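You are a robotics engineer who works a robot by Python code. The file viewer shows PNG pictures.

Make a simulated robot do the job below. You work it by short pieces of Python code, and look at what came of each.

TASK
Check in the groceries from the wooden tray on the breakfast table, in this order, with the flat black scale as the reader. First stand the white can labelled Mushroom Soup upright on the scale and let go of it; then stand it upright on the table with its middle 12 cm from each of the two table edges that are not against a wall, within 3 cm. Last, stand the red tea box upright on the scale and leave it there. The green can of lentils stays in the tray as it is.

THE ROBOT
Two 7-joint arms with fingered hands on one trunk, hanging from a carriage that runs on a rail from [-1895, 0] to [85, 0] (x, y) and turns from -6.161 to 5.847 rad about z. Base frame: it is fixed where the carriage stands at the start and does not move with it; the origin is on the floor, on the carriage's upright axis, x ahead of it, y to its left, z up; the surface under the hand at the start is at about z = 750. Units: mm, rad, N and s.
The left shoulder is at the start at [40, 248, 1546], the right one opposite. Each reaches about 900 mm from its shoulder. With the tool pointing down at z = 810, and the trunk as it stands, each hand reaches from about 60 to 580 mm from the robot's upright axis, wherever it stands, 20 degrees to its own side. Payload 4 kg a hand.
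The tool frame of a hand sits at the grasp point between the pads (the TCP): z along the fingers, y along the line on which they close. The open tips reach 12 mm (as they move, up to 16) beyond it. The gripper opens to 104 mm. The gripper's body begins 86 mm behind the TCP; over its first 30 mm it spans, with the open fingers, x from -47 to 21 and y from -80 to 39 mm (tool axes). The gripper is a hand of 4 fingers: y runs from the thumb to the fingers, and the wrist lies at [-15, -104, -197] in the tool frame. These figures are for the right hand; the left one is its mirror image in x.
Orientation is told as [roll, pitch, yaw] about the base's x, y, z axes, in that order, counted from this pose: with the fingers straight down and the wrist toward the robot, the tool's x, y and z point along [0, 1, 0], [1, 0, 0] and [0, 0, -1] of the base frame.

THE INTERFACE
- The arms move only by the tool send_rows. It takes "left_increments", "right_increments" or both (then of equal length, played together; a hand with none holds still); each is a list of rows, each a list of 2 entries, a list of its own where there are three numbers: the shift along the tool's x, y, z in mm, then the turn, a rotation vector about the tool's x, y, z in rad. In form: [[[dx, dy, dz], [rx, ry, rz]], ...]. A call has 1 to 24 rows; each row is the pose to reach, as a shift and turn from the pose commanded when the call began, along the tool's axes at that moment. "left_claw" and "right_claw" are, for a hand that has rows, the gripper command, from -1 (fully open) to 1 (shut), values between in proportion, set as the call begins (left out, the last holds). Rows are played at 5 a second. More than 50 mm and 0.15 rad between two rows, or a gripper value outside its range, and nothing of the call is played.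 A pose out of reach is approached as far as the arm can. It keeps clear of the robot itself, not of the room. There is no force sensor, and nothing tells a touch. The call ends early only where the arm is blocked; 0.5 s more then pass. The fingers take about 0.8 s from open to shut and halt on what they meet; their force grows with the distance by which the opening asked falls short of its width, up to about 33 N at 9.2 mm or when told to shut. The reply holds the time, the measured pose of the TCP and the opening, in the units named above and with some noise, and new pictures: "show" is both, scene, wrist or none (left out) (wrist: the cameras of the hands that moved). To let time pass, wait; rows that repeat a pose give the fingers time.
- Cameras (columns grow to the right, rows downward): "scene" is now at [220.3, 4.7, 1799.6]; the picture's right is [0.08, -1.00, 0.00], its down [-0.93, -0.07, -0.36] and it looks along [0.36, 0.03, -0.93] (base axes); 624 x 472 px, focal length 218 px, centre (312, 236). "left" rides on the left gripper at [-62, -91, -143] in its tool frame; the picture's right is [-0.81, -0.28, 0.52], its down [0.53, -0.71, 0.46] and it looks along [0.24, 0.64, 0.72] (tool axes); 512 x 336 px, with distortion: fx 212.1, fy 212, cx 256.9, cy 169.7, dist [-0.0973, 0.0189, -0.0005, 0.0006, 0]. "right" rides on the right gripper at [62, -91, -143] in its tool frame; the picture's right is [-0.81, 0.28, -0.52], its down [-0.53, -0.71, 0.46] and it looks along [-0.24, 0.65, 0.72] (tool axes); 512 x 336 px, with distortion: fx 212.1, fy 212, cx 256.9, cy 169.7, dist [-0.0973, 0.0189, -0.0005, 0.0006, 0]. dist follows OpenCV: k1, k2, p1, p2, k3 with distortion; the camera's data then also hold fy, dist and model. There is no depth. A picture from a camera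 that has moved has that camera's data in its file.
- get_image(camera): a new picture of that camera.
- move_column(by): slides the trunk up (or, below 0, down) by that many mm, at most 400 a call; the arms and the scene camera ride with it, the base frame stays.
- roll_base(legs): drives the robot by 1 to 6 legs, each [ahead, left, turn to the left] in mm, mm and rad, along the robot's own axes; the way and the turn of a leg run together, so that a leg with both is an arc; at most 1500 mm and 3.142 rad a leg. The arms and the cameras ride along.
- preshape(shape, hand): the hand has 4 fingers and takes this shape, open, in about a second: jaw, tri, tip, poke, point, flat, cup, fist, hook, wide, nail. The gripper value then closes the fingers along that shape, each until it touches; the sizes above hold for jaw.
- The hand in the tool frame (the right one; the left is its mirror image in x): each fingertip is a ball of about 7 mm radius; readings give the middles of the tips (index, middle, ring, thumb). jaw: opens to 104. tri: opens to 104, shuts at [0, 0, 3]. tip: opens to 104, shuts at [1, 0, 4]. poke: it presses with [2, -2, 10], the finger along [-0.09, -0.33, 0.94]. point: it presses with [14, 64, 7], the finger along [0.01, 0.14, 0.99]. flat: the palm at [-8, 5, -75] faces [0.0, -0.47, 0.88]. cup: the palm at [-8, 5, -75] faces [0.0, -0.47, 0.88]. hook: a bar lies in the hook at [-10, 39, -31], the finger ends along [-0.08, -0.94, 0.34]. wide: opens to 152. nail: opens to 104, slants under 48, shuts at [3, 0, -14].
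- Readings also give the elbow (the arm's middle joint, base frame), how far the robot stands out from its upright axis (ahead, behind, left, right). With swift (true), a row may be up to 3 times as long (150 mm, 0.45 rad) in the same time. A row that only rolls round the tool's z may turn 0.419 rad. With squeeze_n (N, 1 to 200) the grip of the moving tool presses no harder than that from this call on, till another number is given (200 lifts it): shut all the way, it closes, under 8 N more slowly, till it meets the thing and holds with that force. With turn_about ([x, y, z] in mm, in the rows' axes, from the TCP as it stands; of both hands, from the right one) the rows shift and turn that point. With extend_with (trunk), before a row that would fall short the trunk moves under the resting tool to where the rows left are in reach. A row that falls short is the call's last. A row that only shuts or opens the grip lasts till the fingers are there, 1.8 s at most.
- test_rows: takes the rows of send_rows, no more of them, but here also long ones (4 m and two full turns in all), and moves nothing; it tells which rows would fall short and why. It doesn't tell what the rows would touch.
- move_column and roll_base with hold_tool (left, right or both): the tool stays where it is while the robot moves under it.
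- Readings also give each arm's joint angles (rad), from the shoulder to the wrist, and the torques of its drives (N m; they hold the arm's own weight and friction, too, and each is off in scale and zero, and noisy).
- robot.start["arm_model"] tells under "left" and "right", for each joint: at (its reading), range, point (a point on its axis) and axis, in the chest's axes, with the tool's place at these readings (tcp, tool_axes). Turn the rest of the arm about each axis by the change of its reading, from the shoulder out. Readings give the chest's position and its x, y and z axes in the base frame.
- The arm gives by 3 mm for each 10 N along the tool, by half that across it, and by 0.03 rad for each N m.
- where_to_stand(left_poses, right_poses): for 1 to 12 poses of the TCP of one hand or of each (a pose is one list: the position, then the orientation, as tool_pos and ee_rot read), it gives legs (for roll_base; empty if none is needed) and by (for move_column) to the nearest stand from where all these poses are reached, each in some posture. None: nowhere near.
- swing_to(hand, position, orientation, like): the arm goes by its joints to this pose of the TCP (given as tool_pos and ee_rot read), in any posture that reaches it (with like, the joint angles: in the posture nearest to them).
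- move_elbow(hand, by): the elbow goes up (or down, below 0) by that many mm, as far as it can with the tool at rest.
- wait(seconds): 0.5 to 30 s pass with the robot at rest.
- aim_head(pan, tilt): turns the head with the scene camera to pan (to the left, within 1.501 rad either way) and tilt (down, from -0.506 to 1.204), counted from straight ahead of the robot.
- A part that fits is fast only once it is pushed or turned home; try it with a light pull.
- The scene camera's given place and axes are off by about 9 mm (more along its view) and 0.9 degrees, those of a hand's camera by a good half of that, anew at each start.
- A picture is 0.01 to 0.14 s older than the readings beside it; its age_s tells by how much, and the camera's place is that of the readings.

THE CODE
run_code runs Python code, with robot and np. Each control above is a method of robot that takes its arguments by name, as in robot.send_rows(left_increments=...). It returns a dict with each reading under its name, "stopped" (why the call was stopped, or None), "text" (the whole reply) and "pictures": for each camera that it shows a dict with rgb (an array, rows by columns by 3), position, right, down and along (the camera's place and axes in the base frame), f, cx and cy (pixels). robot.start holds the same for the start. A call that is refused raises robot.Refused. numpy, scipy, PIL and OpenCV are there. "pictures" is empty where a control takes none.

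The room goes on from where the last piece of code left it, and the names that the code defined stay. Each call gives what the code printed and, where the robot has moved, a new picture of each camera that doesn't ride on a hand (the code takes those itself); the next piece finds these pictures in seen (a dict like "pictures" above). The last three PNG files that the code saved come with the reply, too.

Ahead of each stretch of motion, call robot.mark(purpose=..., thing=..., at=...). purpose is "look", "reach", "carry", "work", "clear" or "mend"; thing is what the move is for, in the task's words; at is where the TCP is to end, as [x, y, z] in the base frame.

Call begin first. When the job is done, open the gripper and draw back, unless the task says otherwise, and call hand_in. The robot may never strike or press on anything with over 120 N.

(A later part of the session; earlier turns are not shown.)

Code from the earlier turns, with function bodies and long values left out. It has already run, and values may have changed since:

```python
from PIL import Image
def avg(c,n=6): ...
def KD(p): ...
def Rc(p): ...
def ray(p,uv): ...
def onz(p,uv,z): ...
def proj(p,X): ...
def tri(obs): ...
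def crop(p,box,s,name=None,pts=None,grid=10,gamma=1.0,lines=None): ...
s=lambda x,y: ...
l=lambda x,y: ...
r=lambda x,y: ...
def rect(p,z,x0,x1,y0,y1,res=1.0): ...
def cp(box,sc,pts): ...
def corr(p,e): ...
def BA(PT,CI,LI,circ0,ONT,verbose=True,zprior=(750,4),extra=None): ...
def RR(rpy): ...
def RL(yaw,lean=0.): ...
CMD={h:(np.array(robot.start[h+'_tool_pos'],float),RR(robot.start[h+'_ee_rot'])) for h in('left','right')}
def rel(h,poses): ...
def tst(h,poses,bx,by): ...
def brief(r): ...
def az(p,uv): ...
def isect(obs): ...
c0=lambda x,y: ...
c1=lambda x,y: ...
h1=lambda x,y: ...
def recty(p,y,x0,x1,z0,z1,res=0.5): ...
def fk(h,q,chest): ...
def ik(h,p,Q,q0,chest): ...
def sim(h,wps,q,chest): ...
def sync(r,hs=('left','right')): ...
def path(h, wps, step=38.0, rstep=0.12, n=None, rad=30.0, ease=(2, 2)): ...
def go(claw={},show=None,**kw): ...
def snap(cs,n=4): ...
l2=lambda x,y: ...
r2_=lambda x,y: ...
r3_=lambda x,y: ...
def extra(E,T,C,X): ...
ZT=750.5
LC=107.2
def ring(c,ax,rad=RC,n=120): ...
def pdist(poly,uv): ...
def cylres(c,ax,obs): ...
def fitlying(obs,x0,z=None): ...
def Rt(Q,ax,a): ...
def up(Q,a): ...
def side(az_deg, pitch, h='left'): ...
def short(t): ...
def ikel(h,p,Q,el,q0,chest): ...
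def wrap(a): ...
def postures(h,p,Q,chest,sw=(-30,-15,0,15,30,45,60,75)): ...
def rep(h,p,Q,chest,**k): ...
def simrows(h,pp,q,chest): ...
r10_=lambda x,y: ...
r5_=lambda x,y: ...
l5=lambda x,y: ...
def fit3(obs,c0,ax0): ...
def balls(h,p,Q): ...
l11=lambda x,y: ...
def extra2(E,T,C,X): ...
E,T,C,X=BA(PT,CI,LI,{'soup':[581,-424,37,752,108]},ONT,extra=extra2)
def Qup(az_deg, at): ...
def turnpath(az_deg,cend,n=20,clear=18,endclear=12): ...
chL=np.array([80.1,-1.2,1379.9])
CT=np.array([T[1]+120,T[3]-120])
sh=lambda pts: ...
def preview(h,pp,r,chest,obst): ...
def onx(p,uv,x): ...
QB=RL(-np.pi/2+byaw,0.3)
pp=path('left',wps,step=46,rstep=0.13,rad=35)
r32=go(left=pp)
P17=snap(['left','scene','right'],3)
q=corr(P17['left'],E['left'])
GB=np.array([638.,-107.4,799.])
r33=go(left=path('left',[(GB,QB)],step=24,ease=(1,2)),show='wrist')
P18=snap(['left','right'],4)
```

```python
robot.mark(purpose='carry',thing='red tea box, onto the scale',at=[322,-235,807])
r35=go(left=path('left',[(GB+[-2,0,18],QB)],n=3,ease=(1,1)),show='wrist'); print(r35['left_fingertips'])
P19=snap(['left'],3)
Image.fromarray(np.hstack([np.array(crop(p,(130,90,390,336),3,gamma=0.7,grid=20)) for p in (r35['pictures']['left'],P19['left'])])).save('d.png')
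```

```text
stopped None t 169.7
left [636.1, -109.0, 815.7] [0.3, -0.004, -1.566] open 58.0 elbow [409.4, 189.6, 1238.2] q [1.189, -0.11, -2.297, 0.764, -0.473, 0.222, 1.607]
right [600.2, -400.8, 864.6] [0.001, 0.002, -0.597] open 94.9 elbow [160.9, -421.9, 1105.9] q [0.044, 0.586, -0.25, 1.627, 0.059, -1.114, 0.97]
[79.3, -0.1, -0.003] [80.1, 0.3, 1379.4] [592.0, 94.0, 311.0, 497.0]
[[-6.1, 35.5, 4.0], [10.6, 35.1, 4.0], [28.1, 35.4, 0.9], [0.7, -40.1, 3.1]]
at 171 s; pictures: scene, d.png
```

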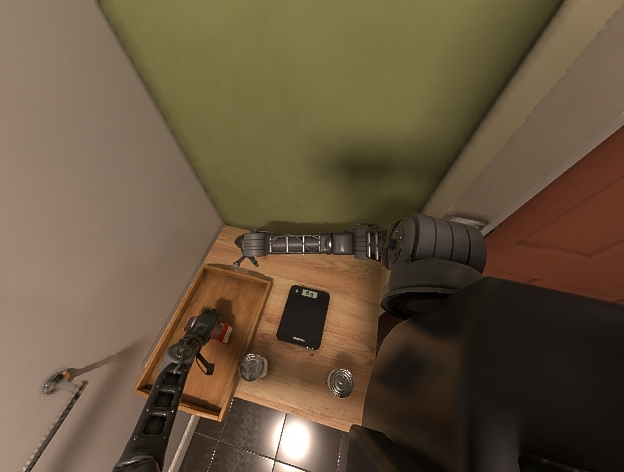

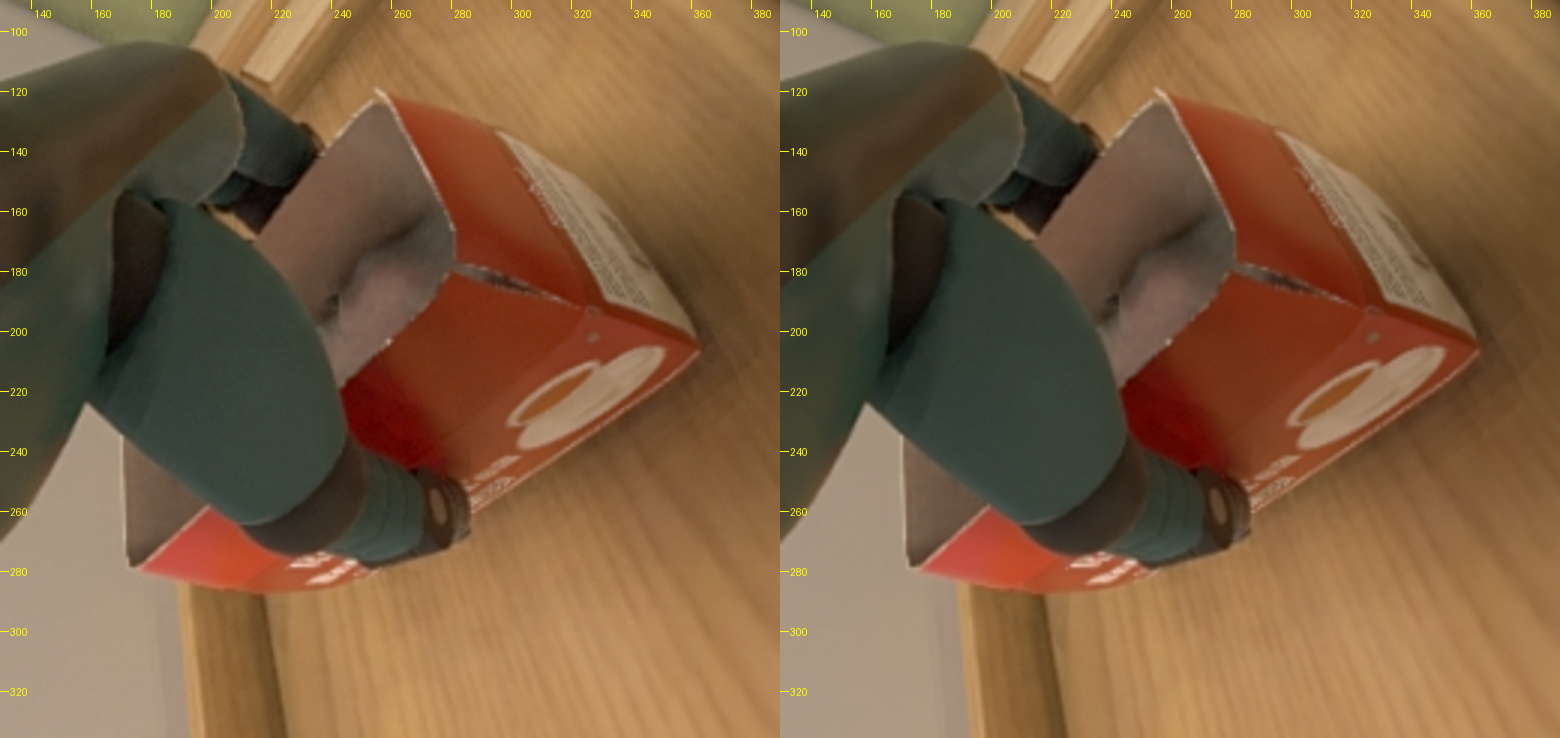

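```python
PB=np.array([324.,-238,805.5])
pp=path('left',[([625,-120,868],QB),([500,-195,868],QB),([345,-234,858],QB),([325,-238,830],QB),(PB,QB)],step=32,rad=22,ease=(2,4))
preview('left',pp,r35,chL,[(CT[0],CT[1],38,858),(440,-35,38,860)])
gap=min(np.linalg.norm(a-b)-ra-rb for p,Q in pp for a,ra in balls('left',p,Q) for b,rb in balls('right',*CMD['right'])); print('gap to right hand',gap)
t=robot.test_rows(left_increments=rel('left',pp))['text']; print(len(pp),t)
if 'every row' in t and gap>20:
    r36=go(left=pp); print(r36['left_fingertips'],r36['left_joint torques'])
    P20=snap(['left','scene'],3)
    crop(P20['left'],(0,0,512,336),3,'l.png',gamma=0.75,grid=20); crop(P20['scene'],(265,270,365,370),9,'s.png',gamma=0.7)
```

```text
[ 634.  -109.7  826.5] [ 415.9  193.3 1254.1] [1.23, -0.1, -2.33, 0.83, -0.47, 0.19, 1.65] 0.0 [325, 78]
[ 629.9 -114.4  845.4] [ 424.9  194.5 1277.2] [1.31, -0.1, -2.38, 0.93, -0.45, 0.15, 1.71] 0.0 [326, 93]
[ 617.7 -124.   865. ] [ 432.   189.4 1304.9] [1.41, -0.12, -2.44, 1.05, -0.42, 0.08, 1.79] 0.0 [321, 107]
[ 594.1 -138.6  868. ] [ 432.2  174.8 1319.9] [1.46, -0.17, -2.5, 1.13, -0.39, 0.01, 1.85] 0.0 [300, 99]
[ 568.4 -153.9  868. ] [ 429.3  156.  1331.6] [1.5, -0.23, -2.56, 1.2, -0.34, -0.07, 1.9] 0.0 [276, 81]
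[ 542.8 -169.3  868. ] [ 424.7  138.  1340.1] [1.52, -0.29, -2.57, 1.25, -0.22, -0.14, 1.85] 0.035 [254, 69]
[ 517.1 -184.7  868. ] [ 420.   124.8 1343.2] [1.53, -0.33, -2.57, 1.29, -0.06, -0.19, 1.73] 0.034 [233, 62]
[ 490.2 -196.9  867.3] [ 415.9  115.1 1343.7] [1.54, -0.37, -2.57, 1.34, 0.05, -0.25, 1.65] 0.015 [212, 59]
[ 461.4 -204.7  865.5] [ 411.8  106.2 1344.2] [1.54, -0.4, -2.57, 1.39, 0.09, -0.32, 1.62] 0.003 [189, 58]
[ 432.5 -212.   863.6] [ 410.   104.1 1338.4] [1.51, -0.4, -2.54, 1.44, 0.16, -0.4, 1.53] 0.005 [168, 64]
[ 403.5 -219.3  861.8] [ 407.9  103.2 1327.8] [1.48, -0.4, -2.5, 1.48, 0.22, -0.47, 1.44] 0.003 [150, 77]
[ 374.6 -226.6  859.9] [ 404.7  102.3 1314.4] [1.43, -0.4, -2.46, 1.5, 0.26, -0.55, 1.36] 0.001 [134, 95]
[ 347.8 -233.1  854. ] [ 399.4  101.7 1295.8] [1.36, -0.4, -2.43, 1.51, 0.27, -0.61, 1.3] 0.001 [119, 113]
[ 332.4 -236.5  838.9] [ 392.   101.7 1274.2] [1.28, -0.4, -2.43, 1.48, 0.25, -0.64, 1.26] 0.0 [102, 125]
[ 325.8 -237.8  823.1] [ 384.8  101.9 1257.1] [1.22, -0.4, -2.44, 1.43, 0.22, -0.64, 1.24] 0.0 [87, 130]
[ 324.2 -238.   811.5] [ 379.8  102.2 1246.5] [1.18, -0.4, -2.45, 1.39, 0.2, -0.63, 1.24] 0.0 [78, 131]
[ 324.  -238.   805.5] [ 377.2  102.3 1241.4] [1.16, -0.4, -2.46, 1.37, 0.19, -0.62, 1.24] 0.0 [74, 131]
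gap to right hand 53.93566385161637
17 every row is in reach
left fingertips at the last pose, as now bent (base frame): [[319.0, -273.0, 800.0], [334.0, -273.0, 805.0], [351.0, -273.0, 813.0], [324.0, -198.0, 802.0]]
stopped None t 177.4
left [322.7, -238.8, 807.5] [0.298, -0.004, -1.568] open 57.0 elbow [358.0, 161.6, 1176.4] q [0.918, -0.192, -2.161, 1.375, 0.197, -0.677, 0.75]
right [600.2, -400.7, 864.7] [0.001, 0.002, -0.597] open 94.9 elbow [161.3, -422.3, 1102.3] q [0.044, 0.585, -0.251, 1.625, 0.059, -1.114, 0.972]
[79.3, -0.1, -0.003] [80.1, 0.3, 1380.1] [583.0, 94.0, 314.0, 497.0]
[[-7.2, 34.5, 3.4], [10.6, 35.1, 4.0], [28.1, 35.4, 0.9], [0.3, -39.4, 2.8]] [6.9, -6.75, 4.8, 3.51, -0.43, 0.12, -0.09]
at 180 s; pictures: scene, l.png, s.png
```

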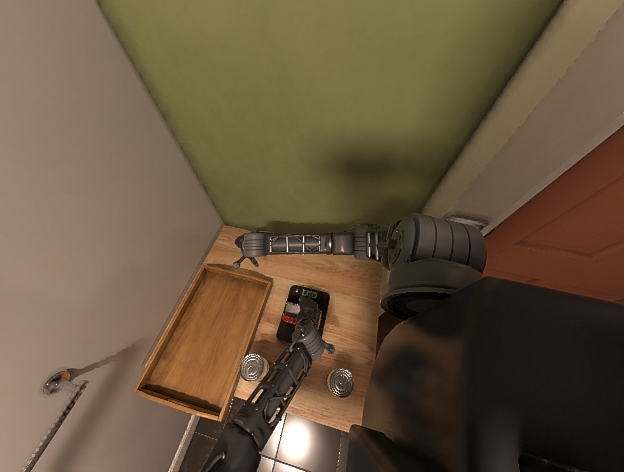

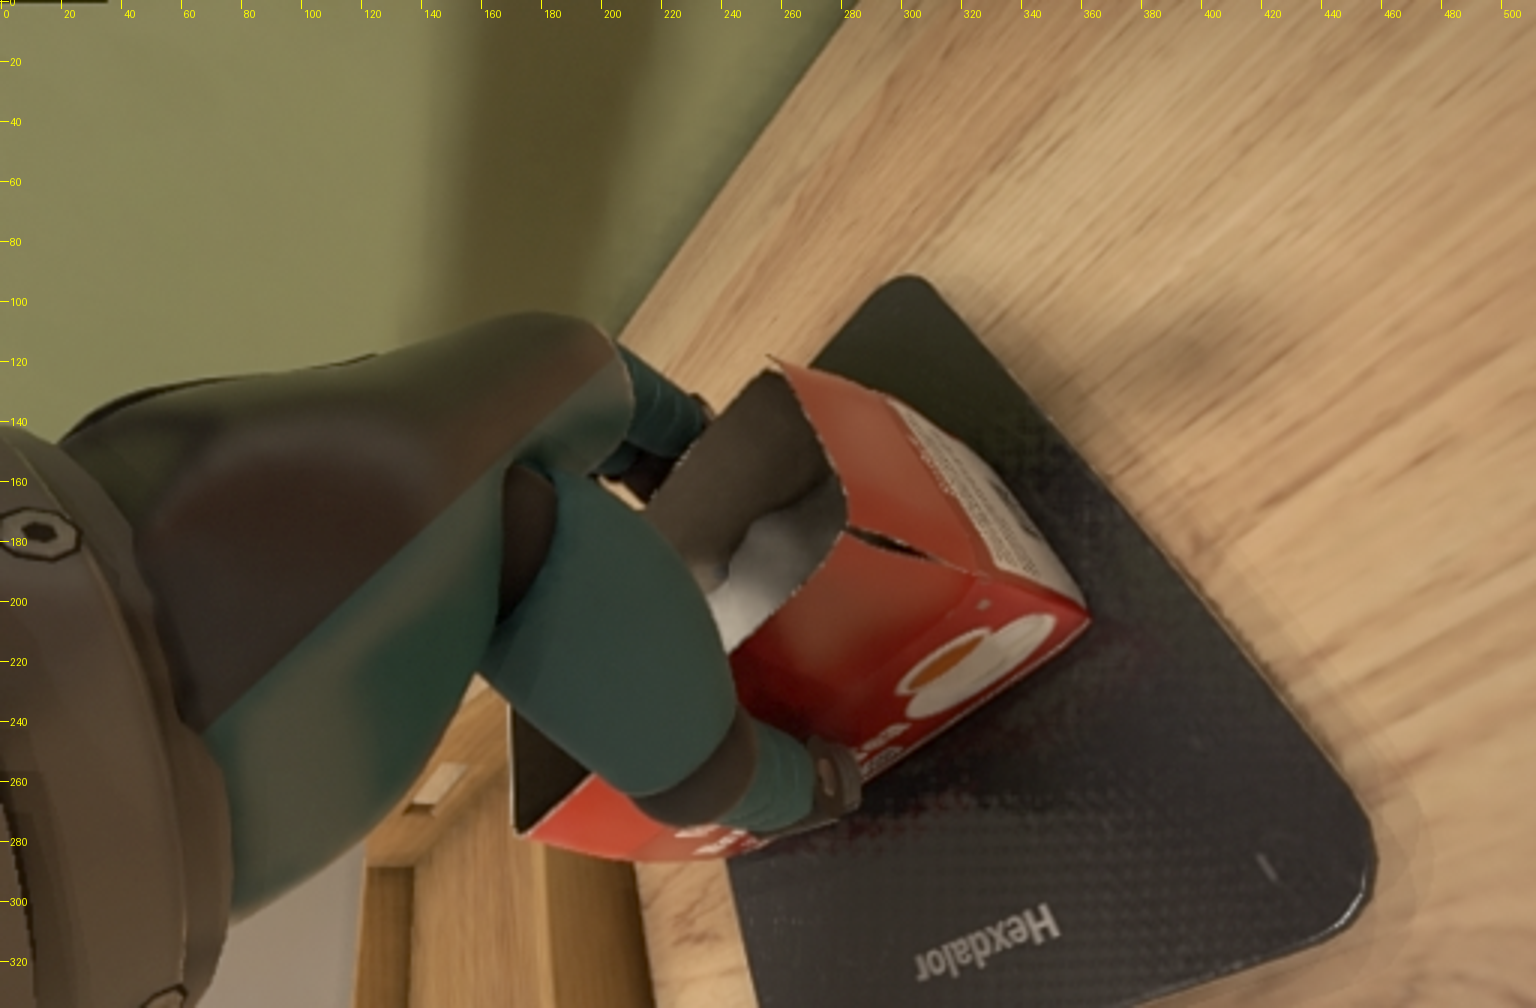

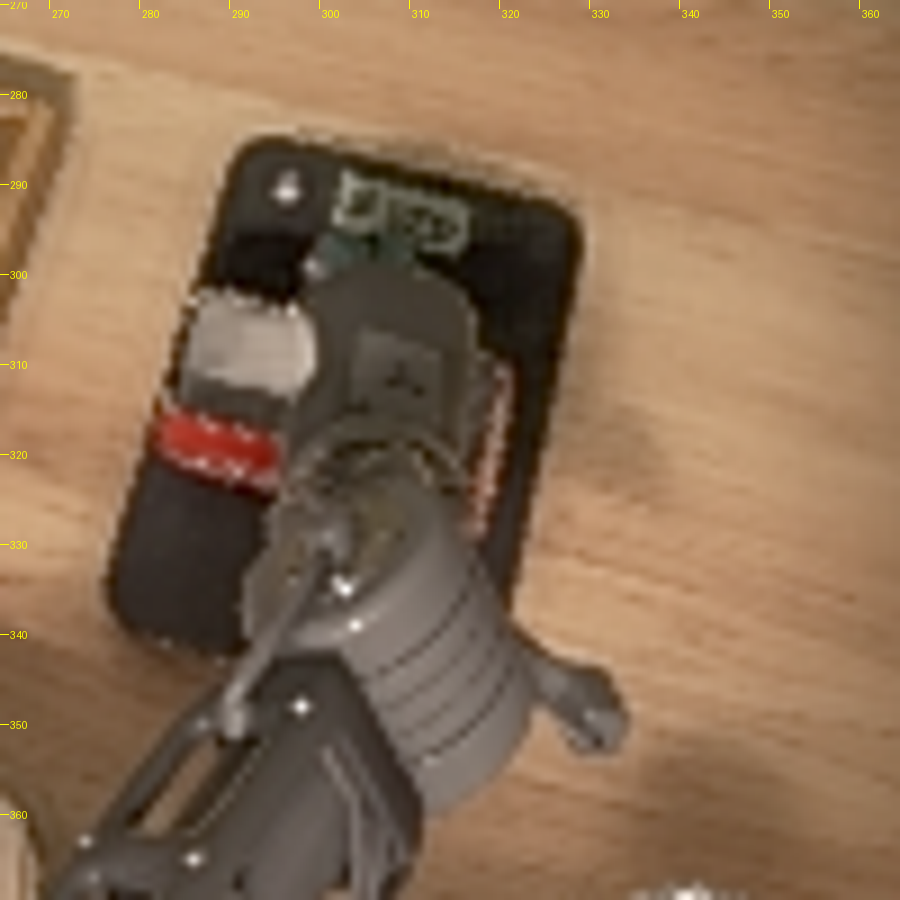

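```python
END=np.array([335.,-185,975])
robot.mark(purpose='clear',thing='red tea box',at=END.tolist())
r37=go(left=[CMD['left']]*2,claw={'left':-1}); print(r37['left_fingertips'])
if min(abs(f[1]) for f in r37['left_fingertips'])>48:
    pp=path('left',[(PB+[-5,0,85],QB),(END,QB)],step=38,rad=25)
    t=robot.test_rows(left_increments=rel('left',pp))['text']; print(t)
    if 'every row' in t: r38=go(left=pp)
PF=snap(['left','scene','right'],5)
crop(PF['left'],(0,0,512,336),3,'l.png',gamma=0.75,grid=20)
qs=corr(PF['scene'],E['scene'])
crop(PF['scene'],(130,215,410,450),5,'s.png',gamma=0.8,grid=20,pts=proj(qs,np.vstack([ring([*CT,ZT+LC],[0,0,1.],n=24),[X['tray FR'],X['tray inner'],X['T'],X['H'],X['knot']]])))
```

```text
stopped None t 182.3
left [323.4, -238.9, 805.1] [0.3, -0.004, -1.566] open 100.6 elbow [356.0, 164.2, 1173.8] q [0.916, -0.19, -2.162, 1.374, 0.194, -0.675, 0.752]
right [600.2, -400.7, 864.6] [0.001, 0.002, -0.597] open 94.9 elbow [161.3, -422.3, 1102.3] q [0.044, 0.585, -0.251, 1.625, 0.059, -1.114, 0.972]
[79.3, -0.1, -0.003] [80.1, 0.3, 1380.0] [583.0, 94.0, 314.0, 497.0]
[[-5.9, 59.1, 2.6], [10.7, 58.8, 4.5], [27.6, 59.8, 0.6], [0.1, -60.5, 3.0]]
every row is in reach
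left fingertips at the last pose, as now bent (base frame): [[330.0, -244.0, 971.0], [347.0, -244.0, 974.0], [362.0, -245.0, 983.0], [335.0, -125.0, 973.0]]
stopped None t 184.8
left [333.7, -185.2, 974.7] [0.3, -0.004, -1.568] open 100.6 elbow [391.8, 255.3, 1200.7] q [1.016, 0.112, -1.819, 1.967, 0.408, -1.037, 0.433]
right [600.0, -400.8, 864.5] [0.001, 0.004, -0.597] open 94.9 elbow [162.4, -423.0, 1102.2] q [0.044, 0.586, -0.25, 1.627, 0.059, -1.114, 0.97]
[79.3, -0.1, -0.003] [80.1, 0.3, 1379.4] [583.0, 94.0, 325.0, 497.0]
at 192 s; pictures: scene, l.png, s.png
```

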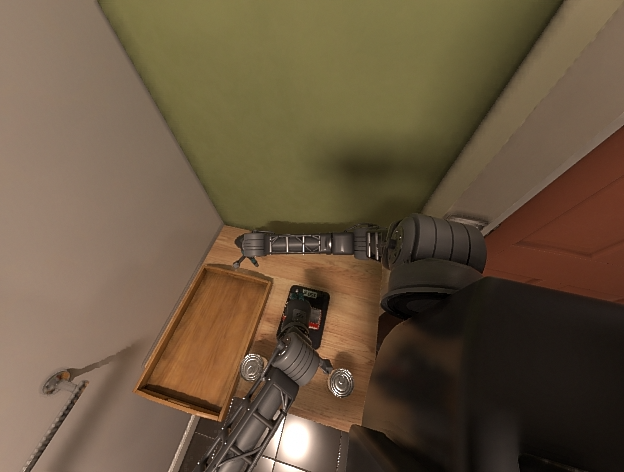

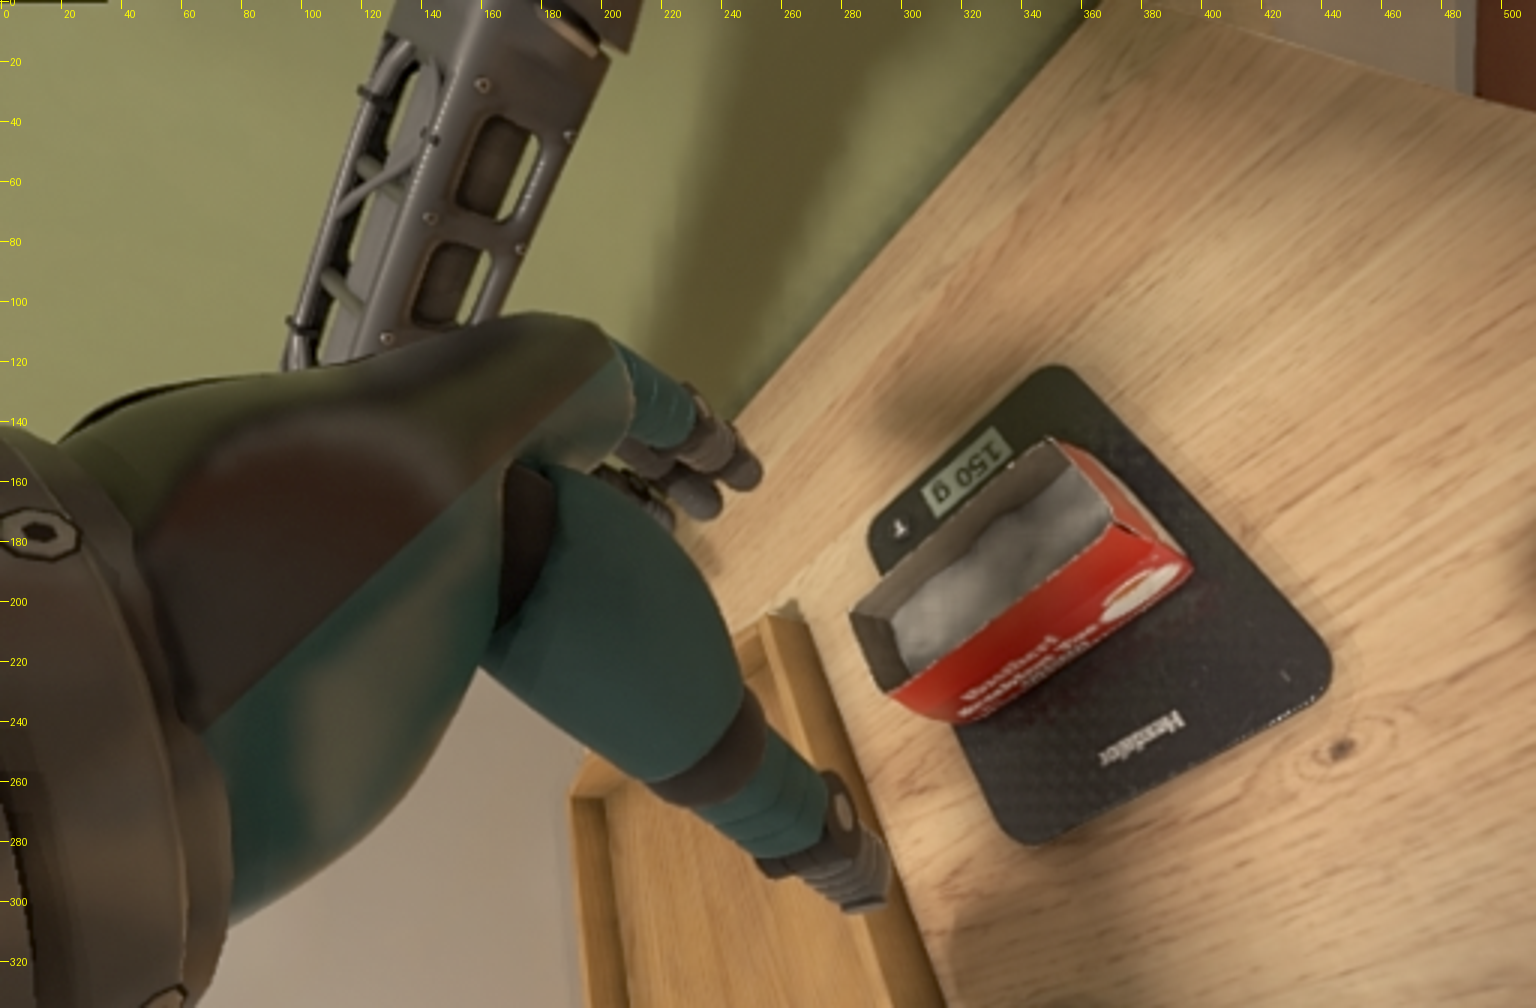

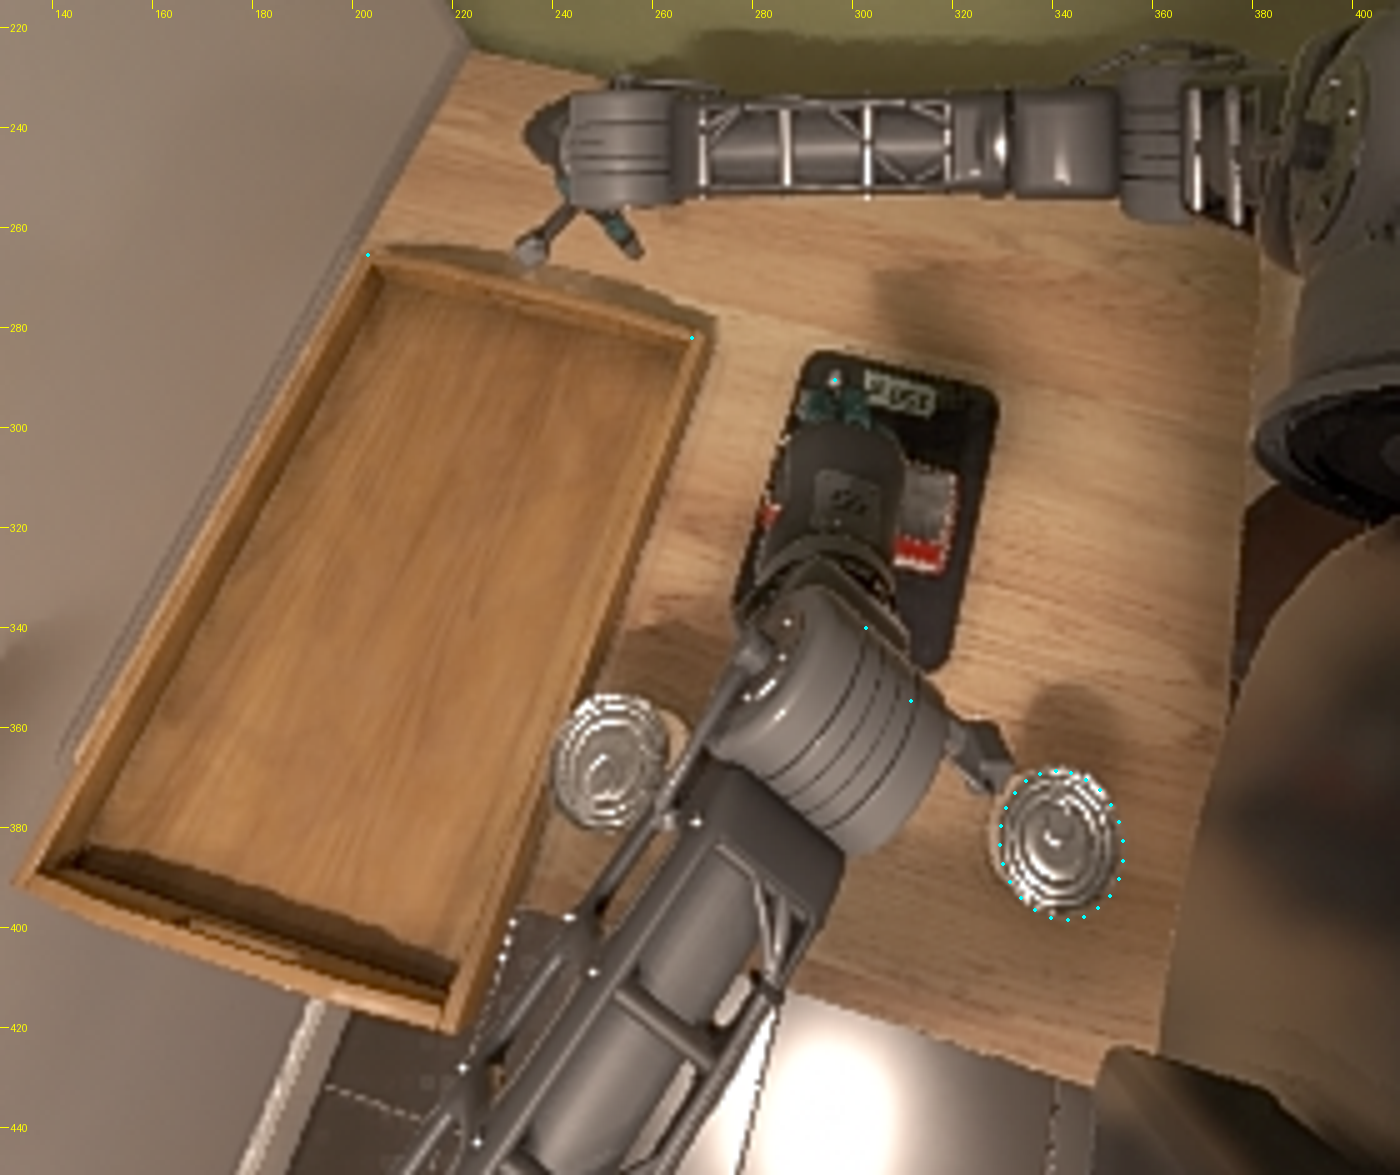

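Request:
hand_in()

```text
Handed in.
```

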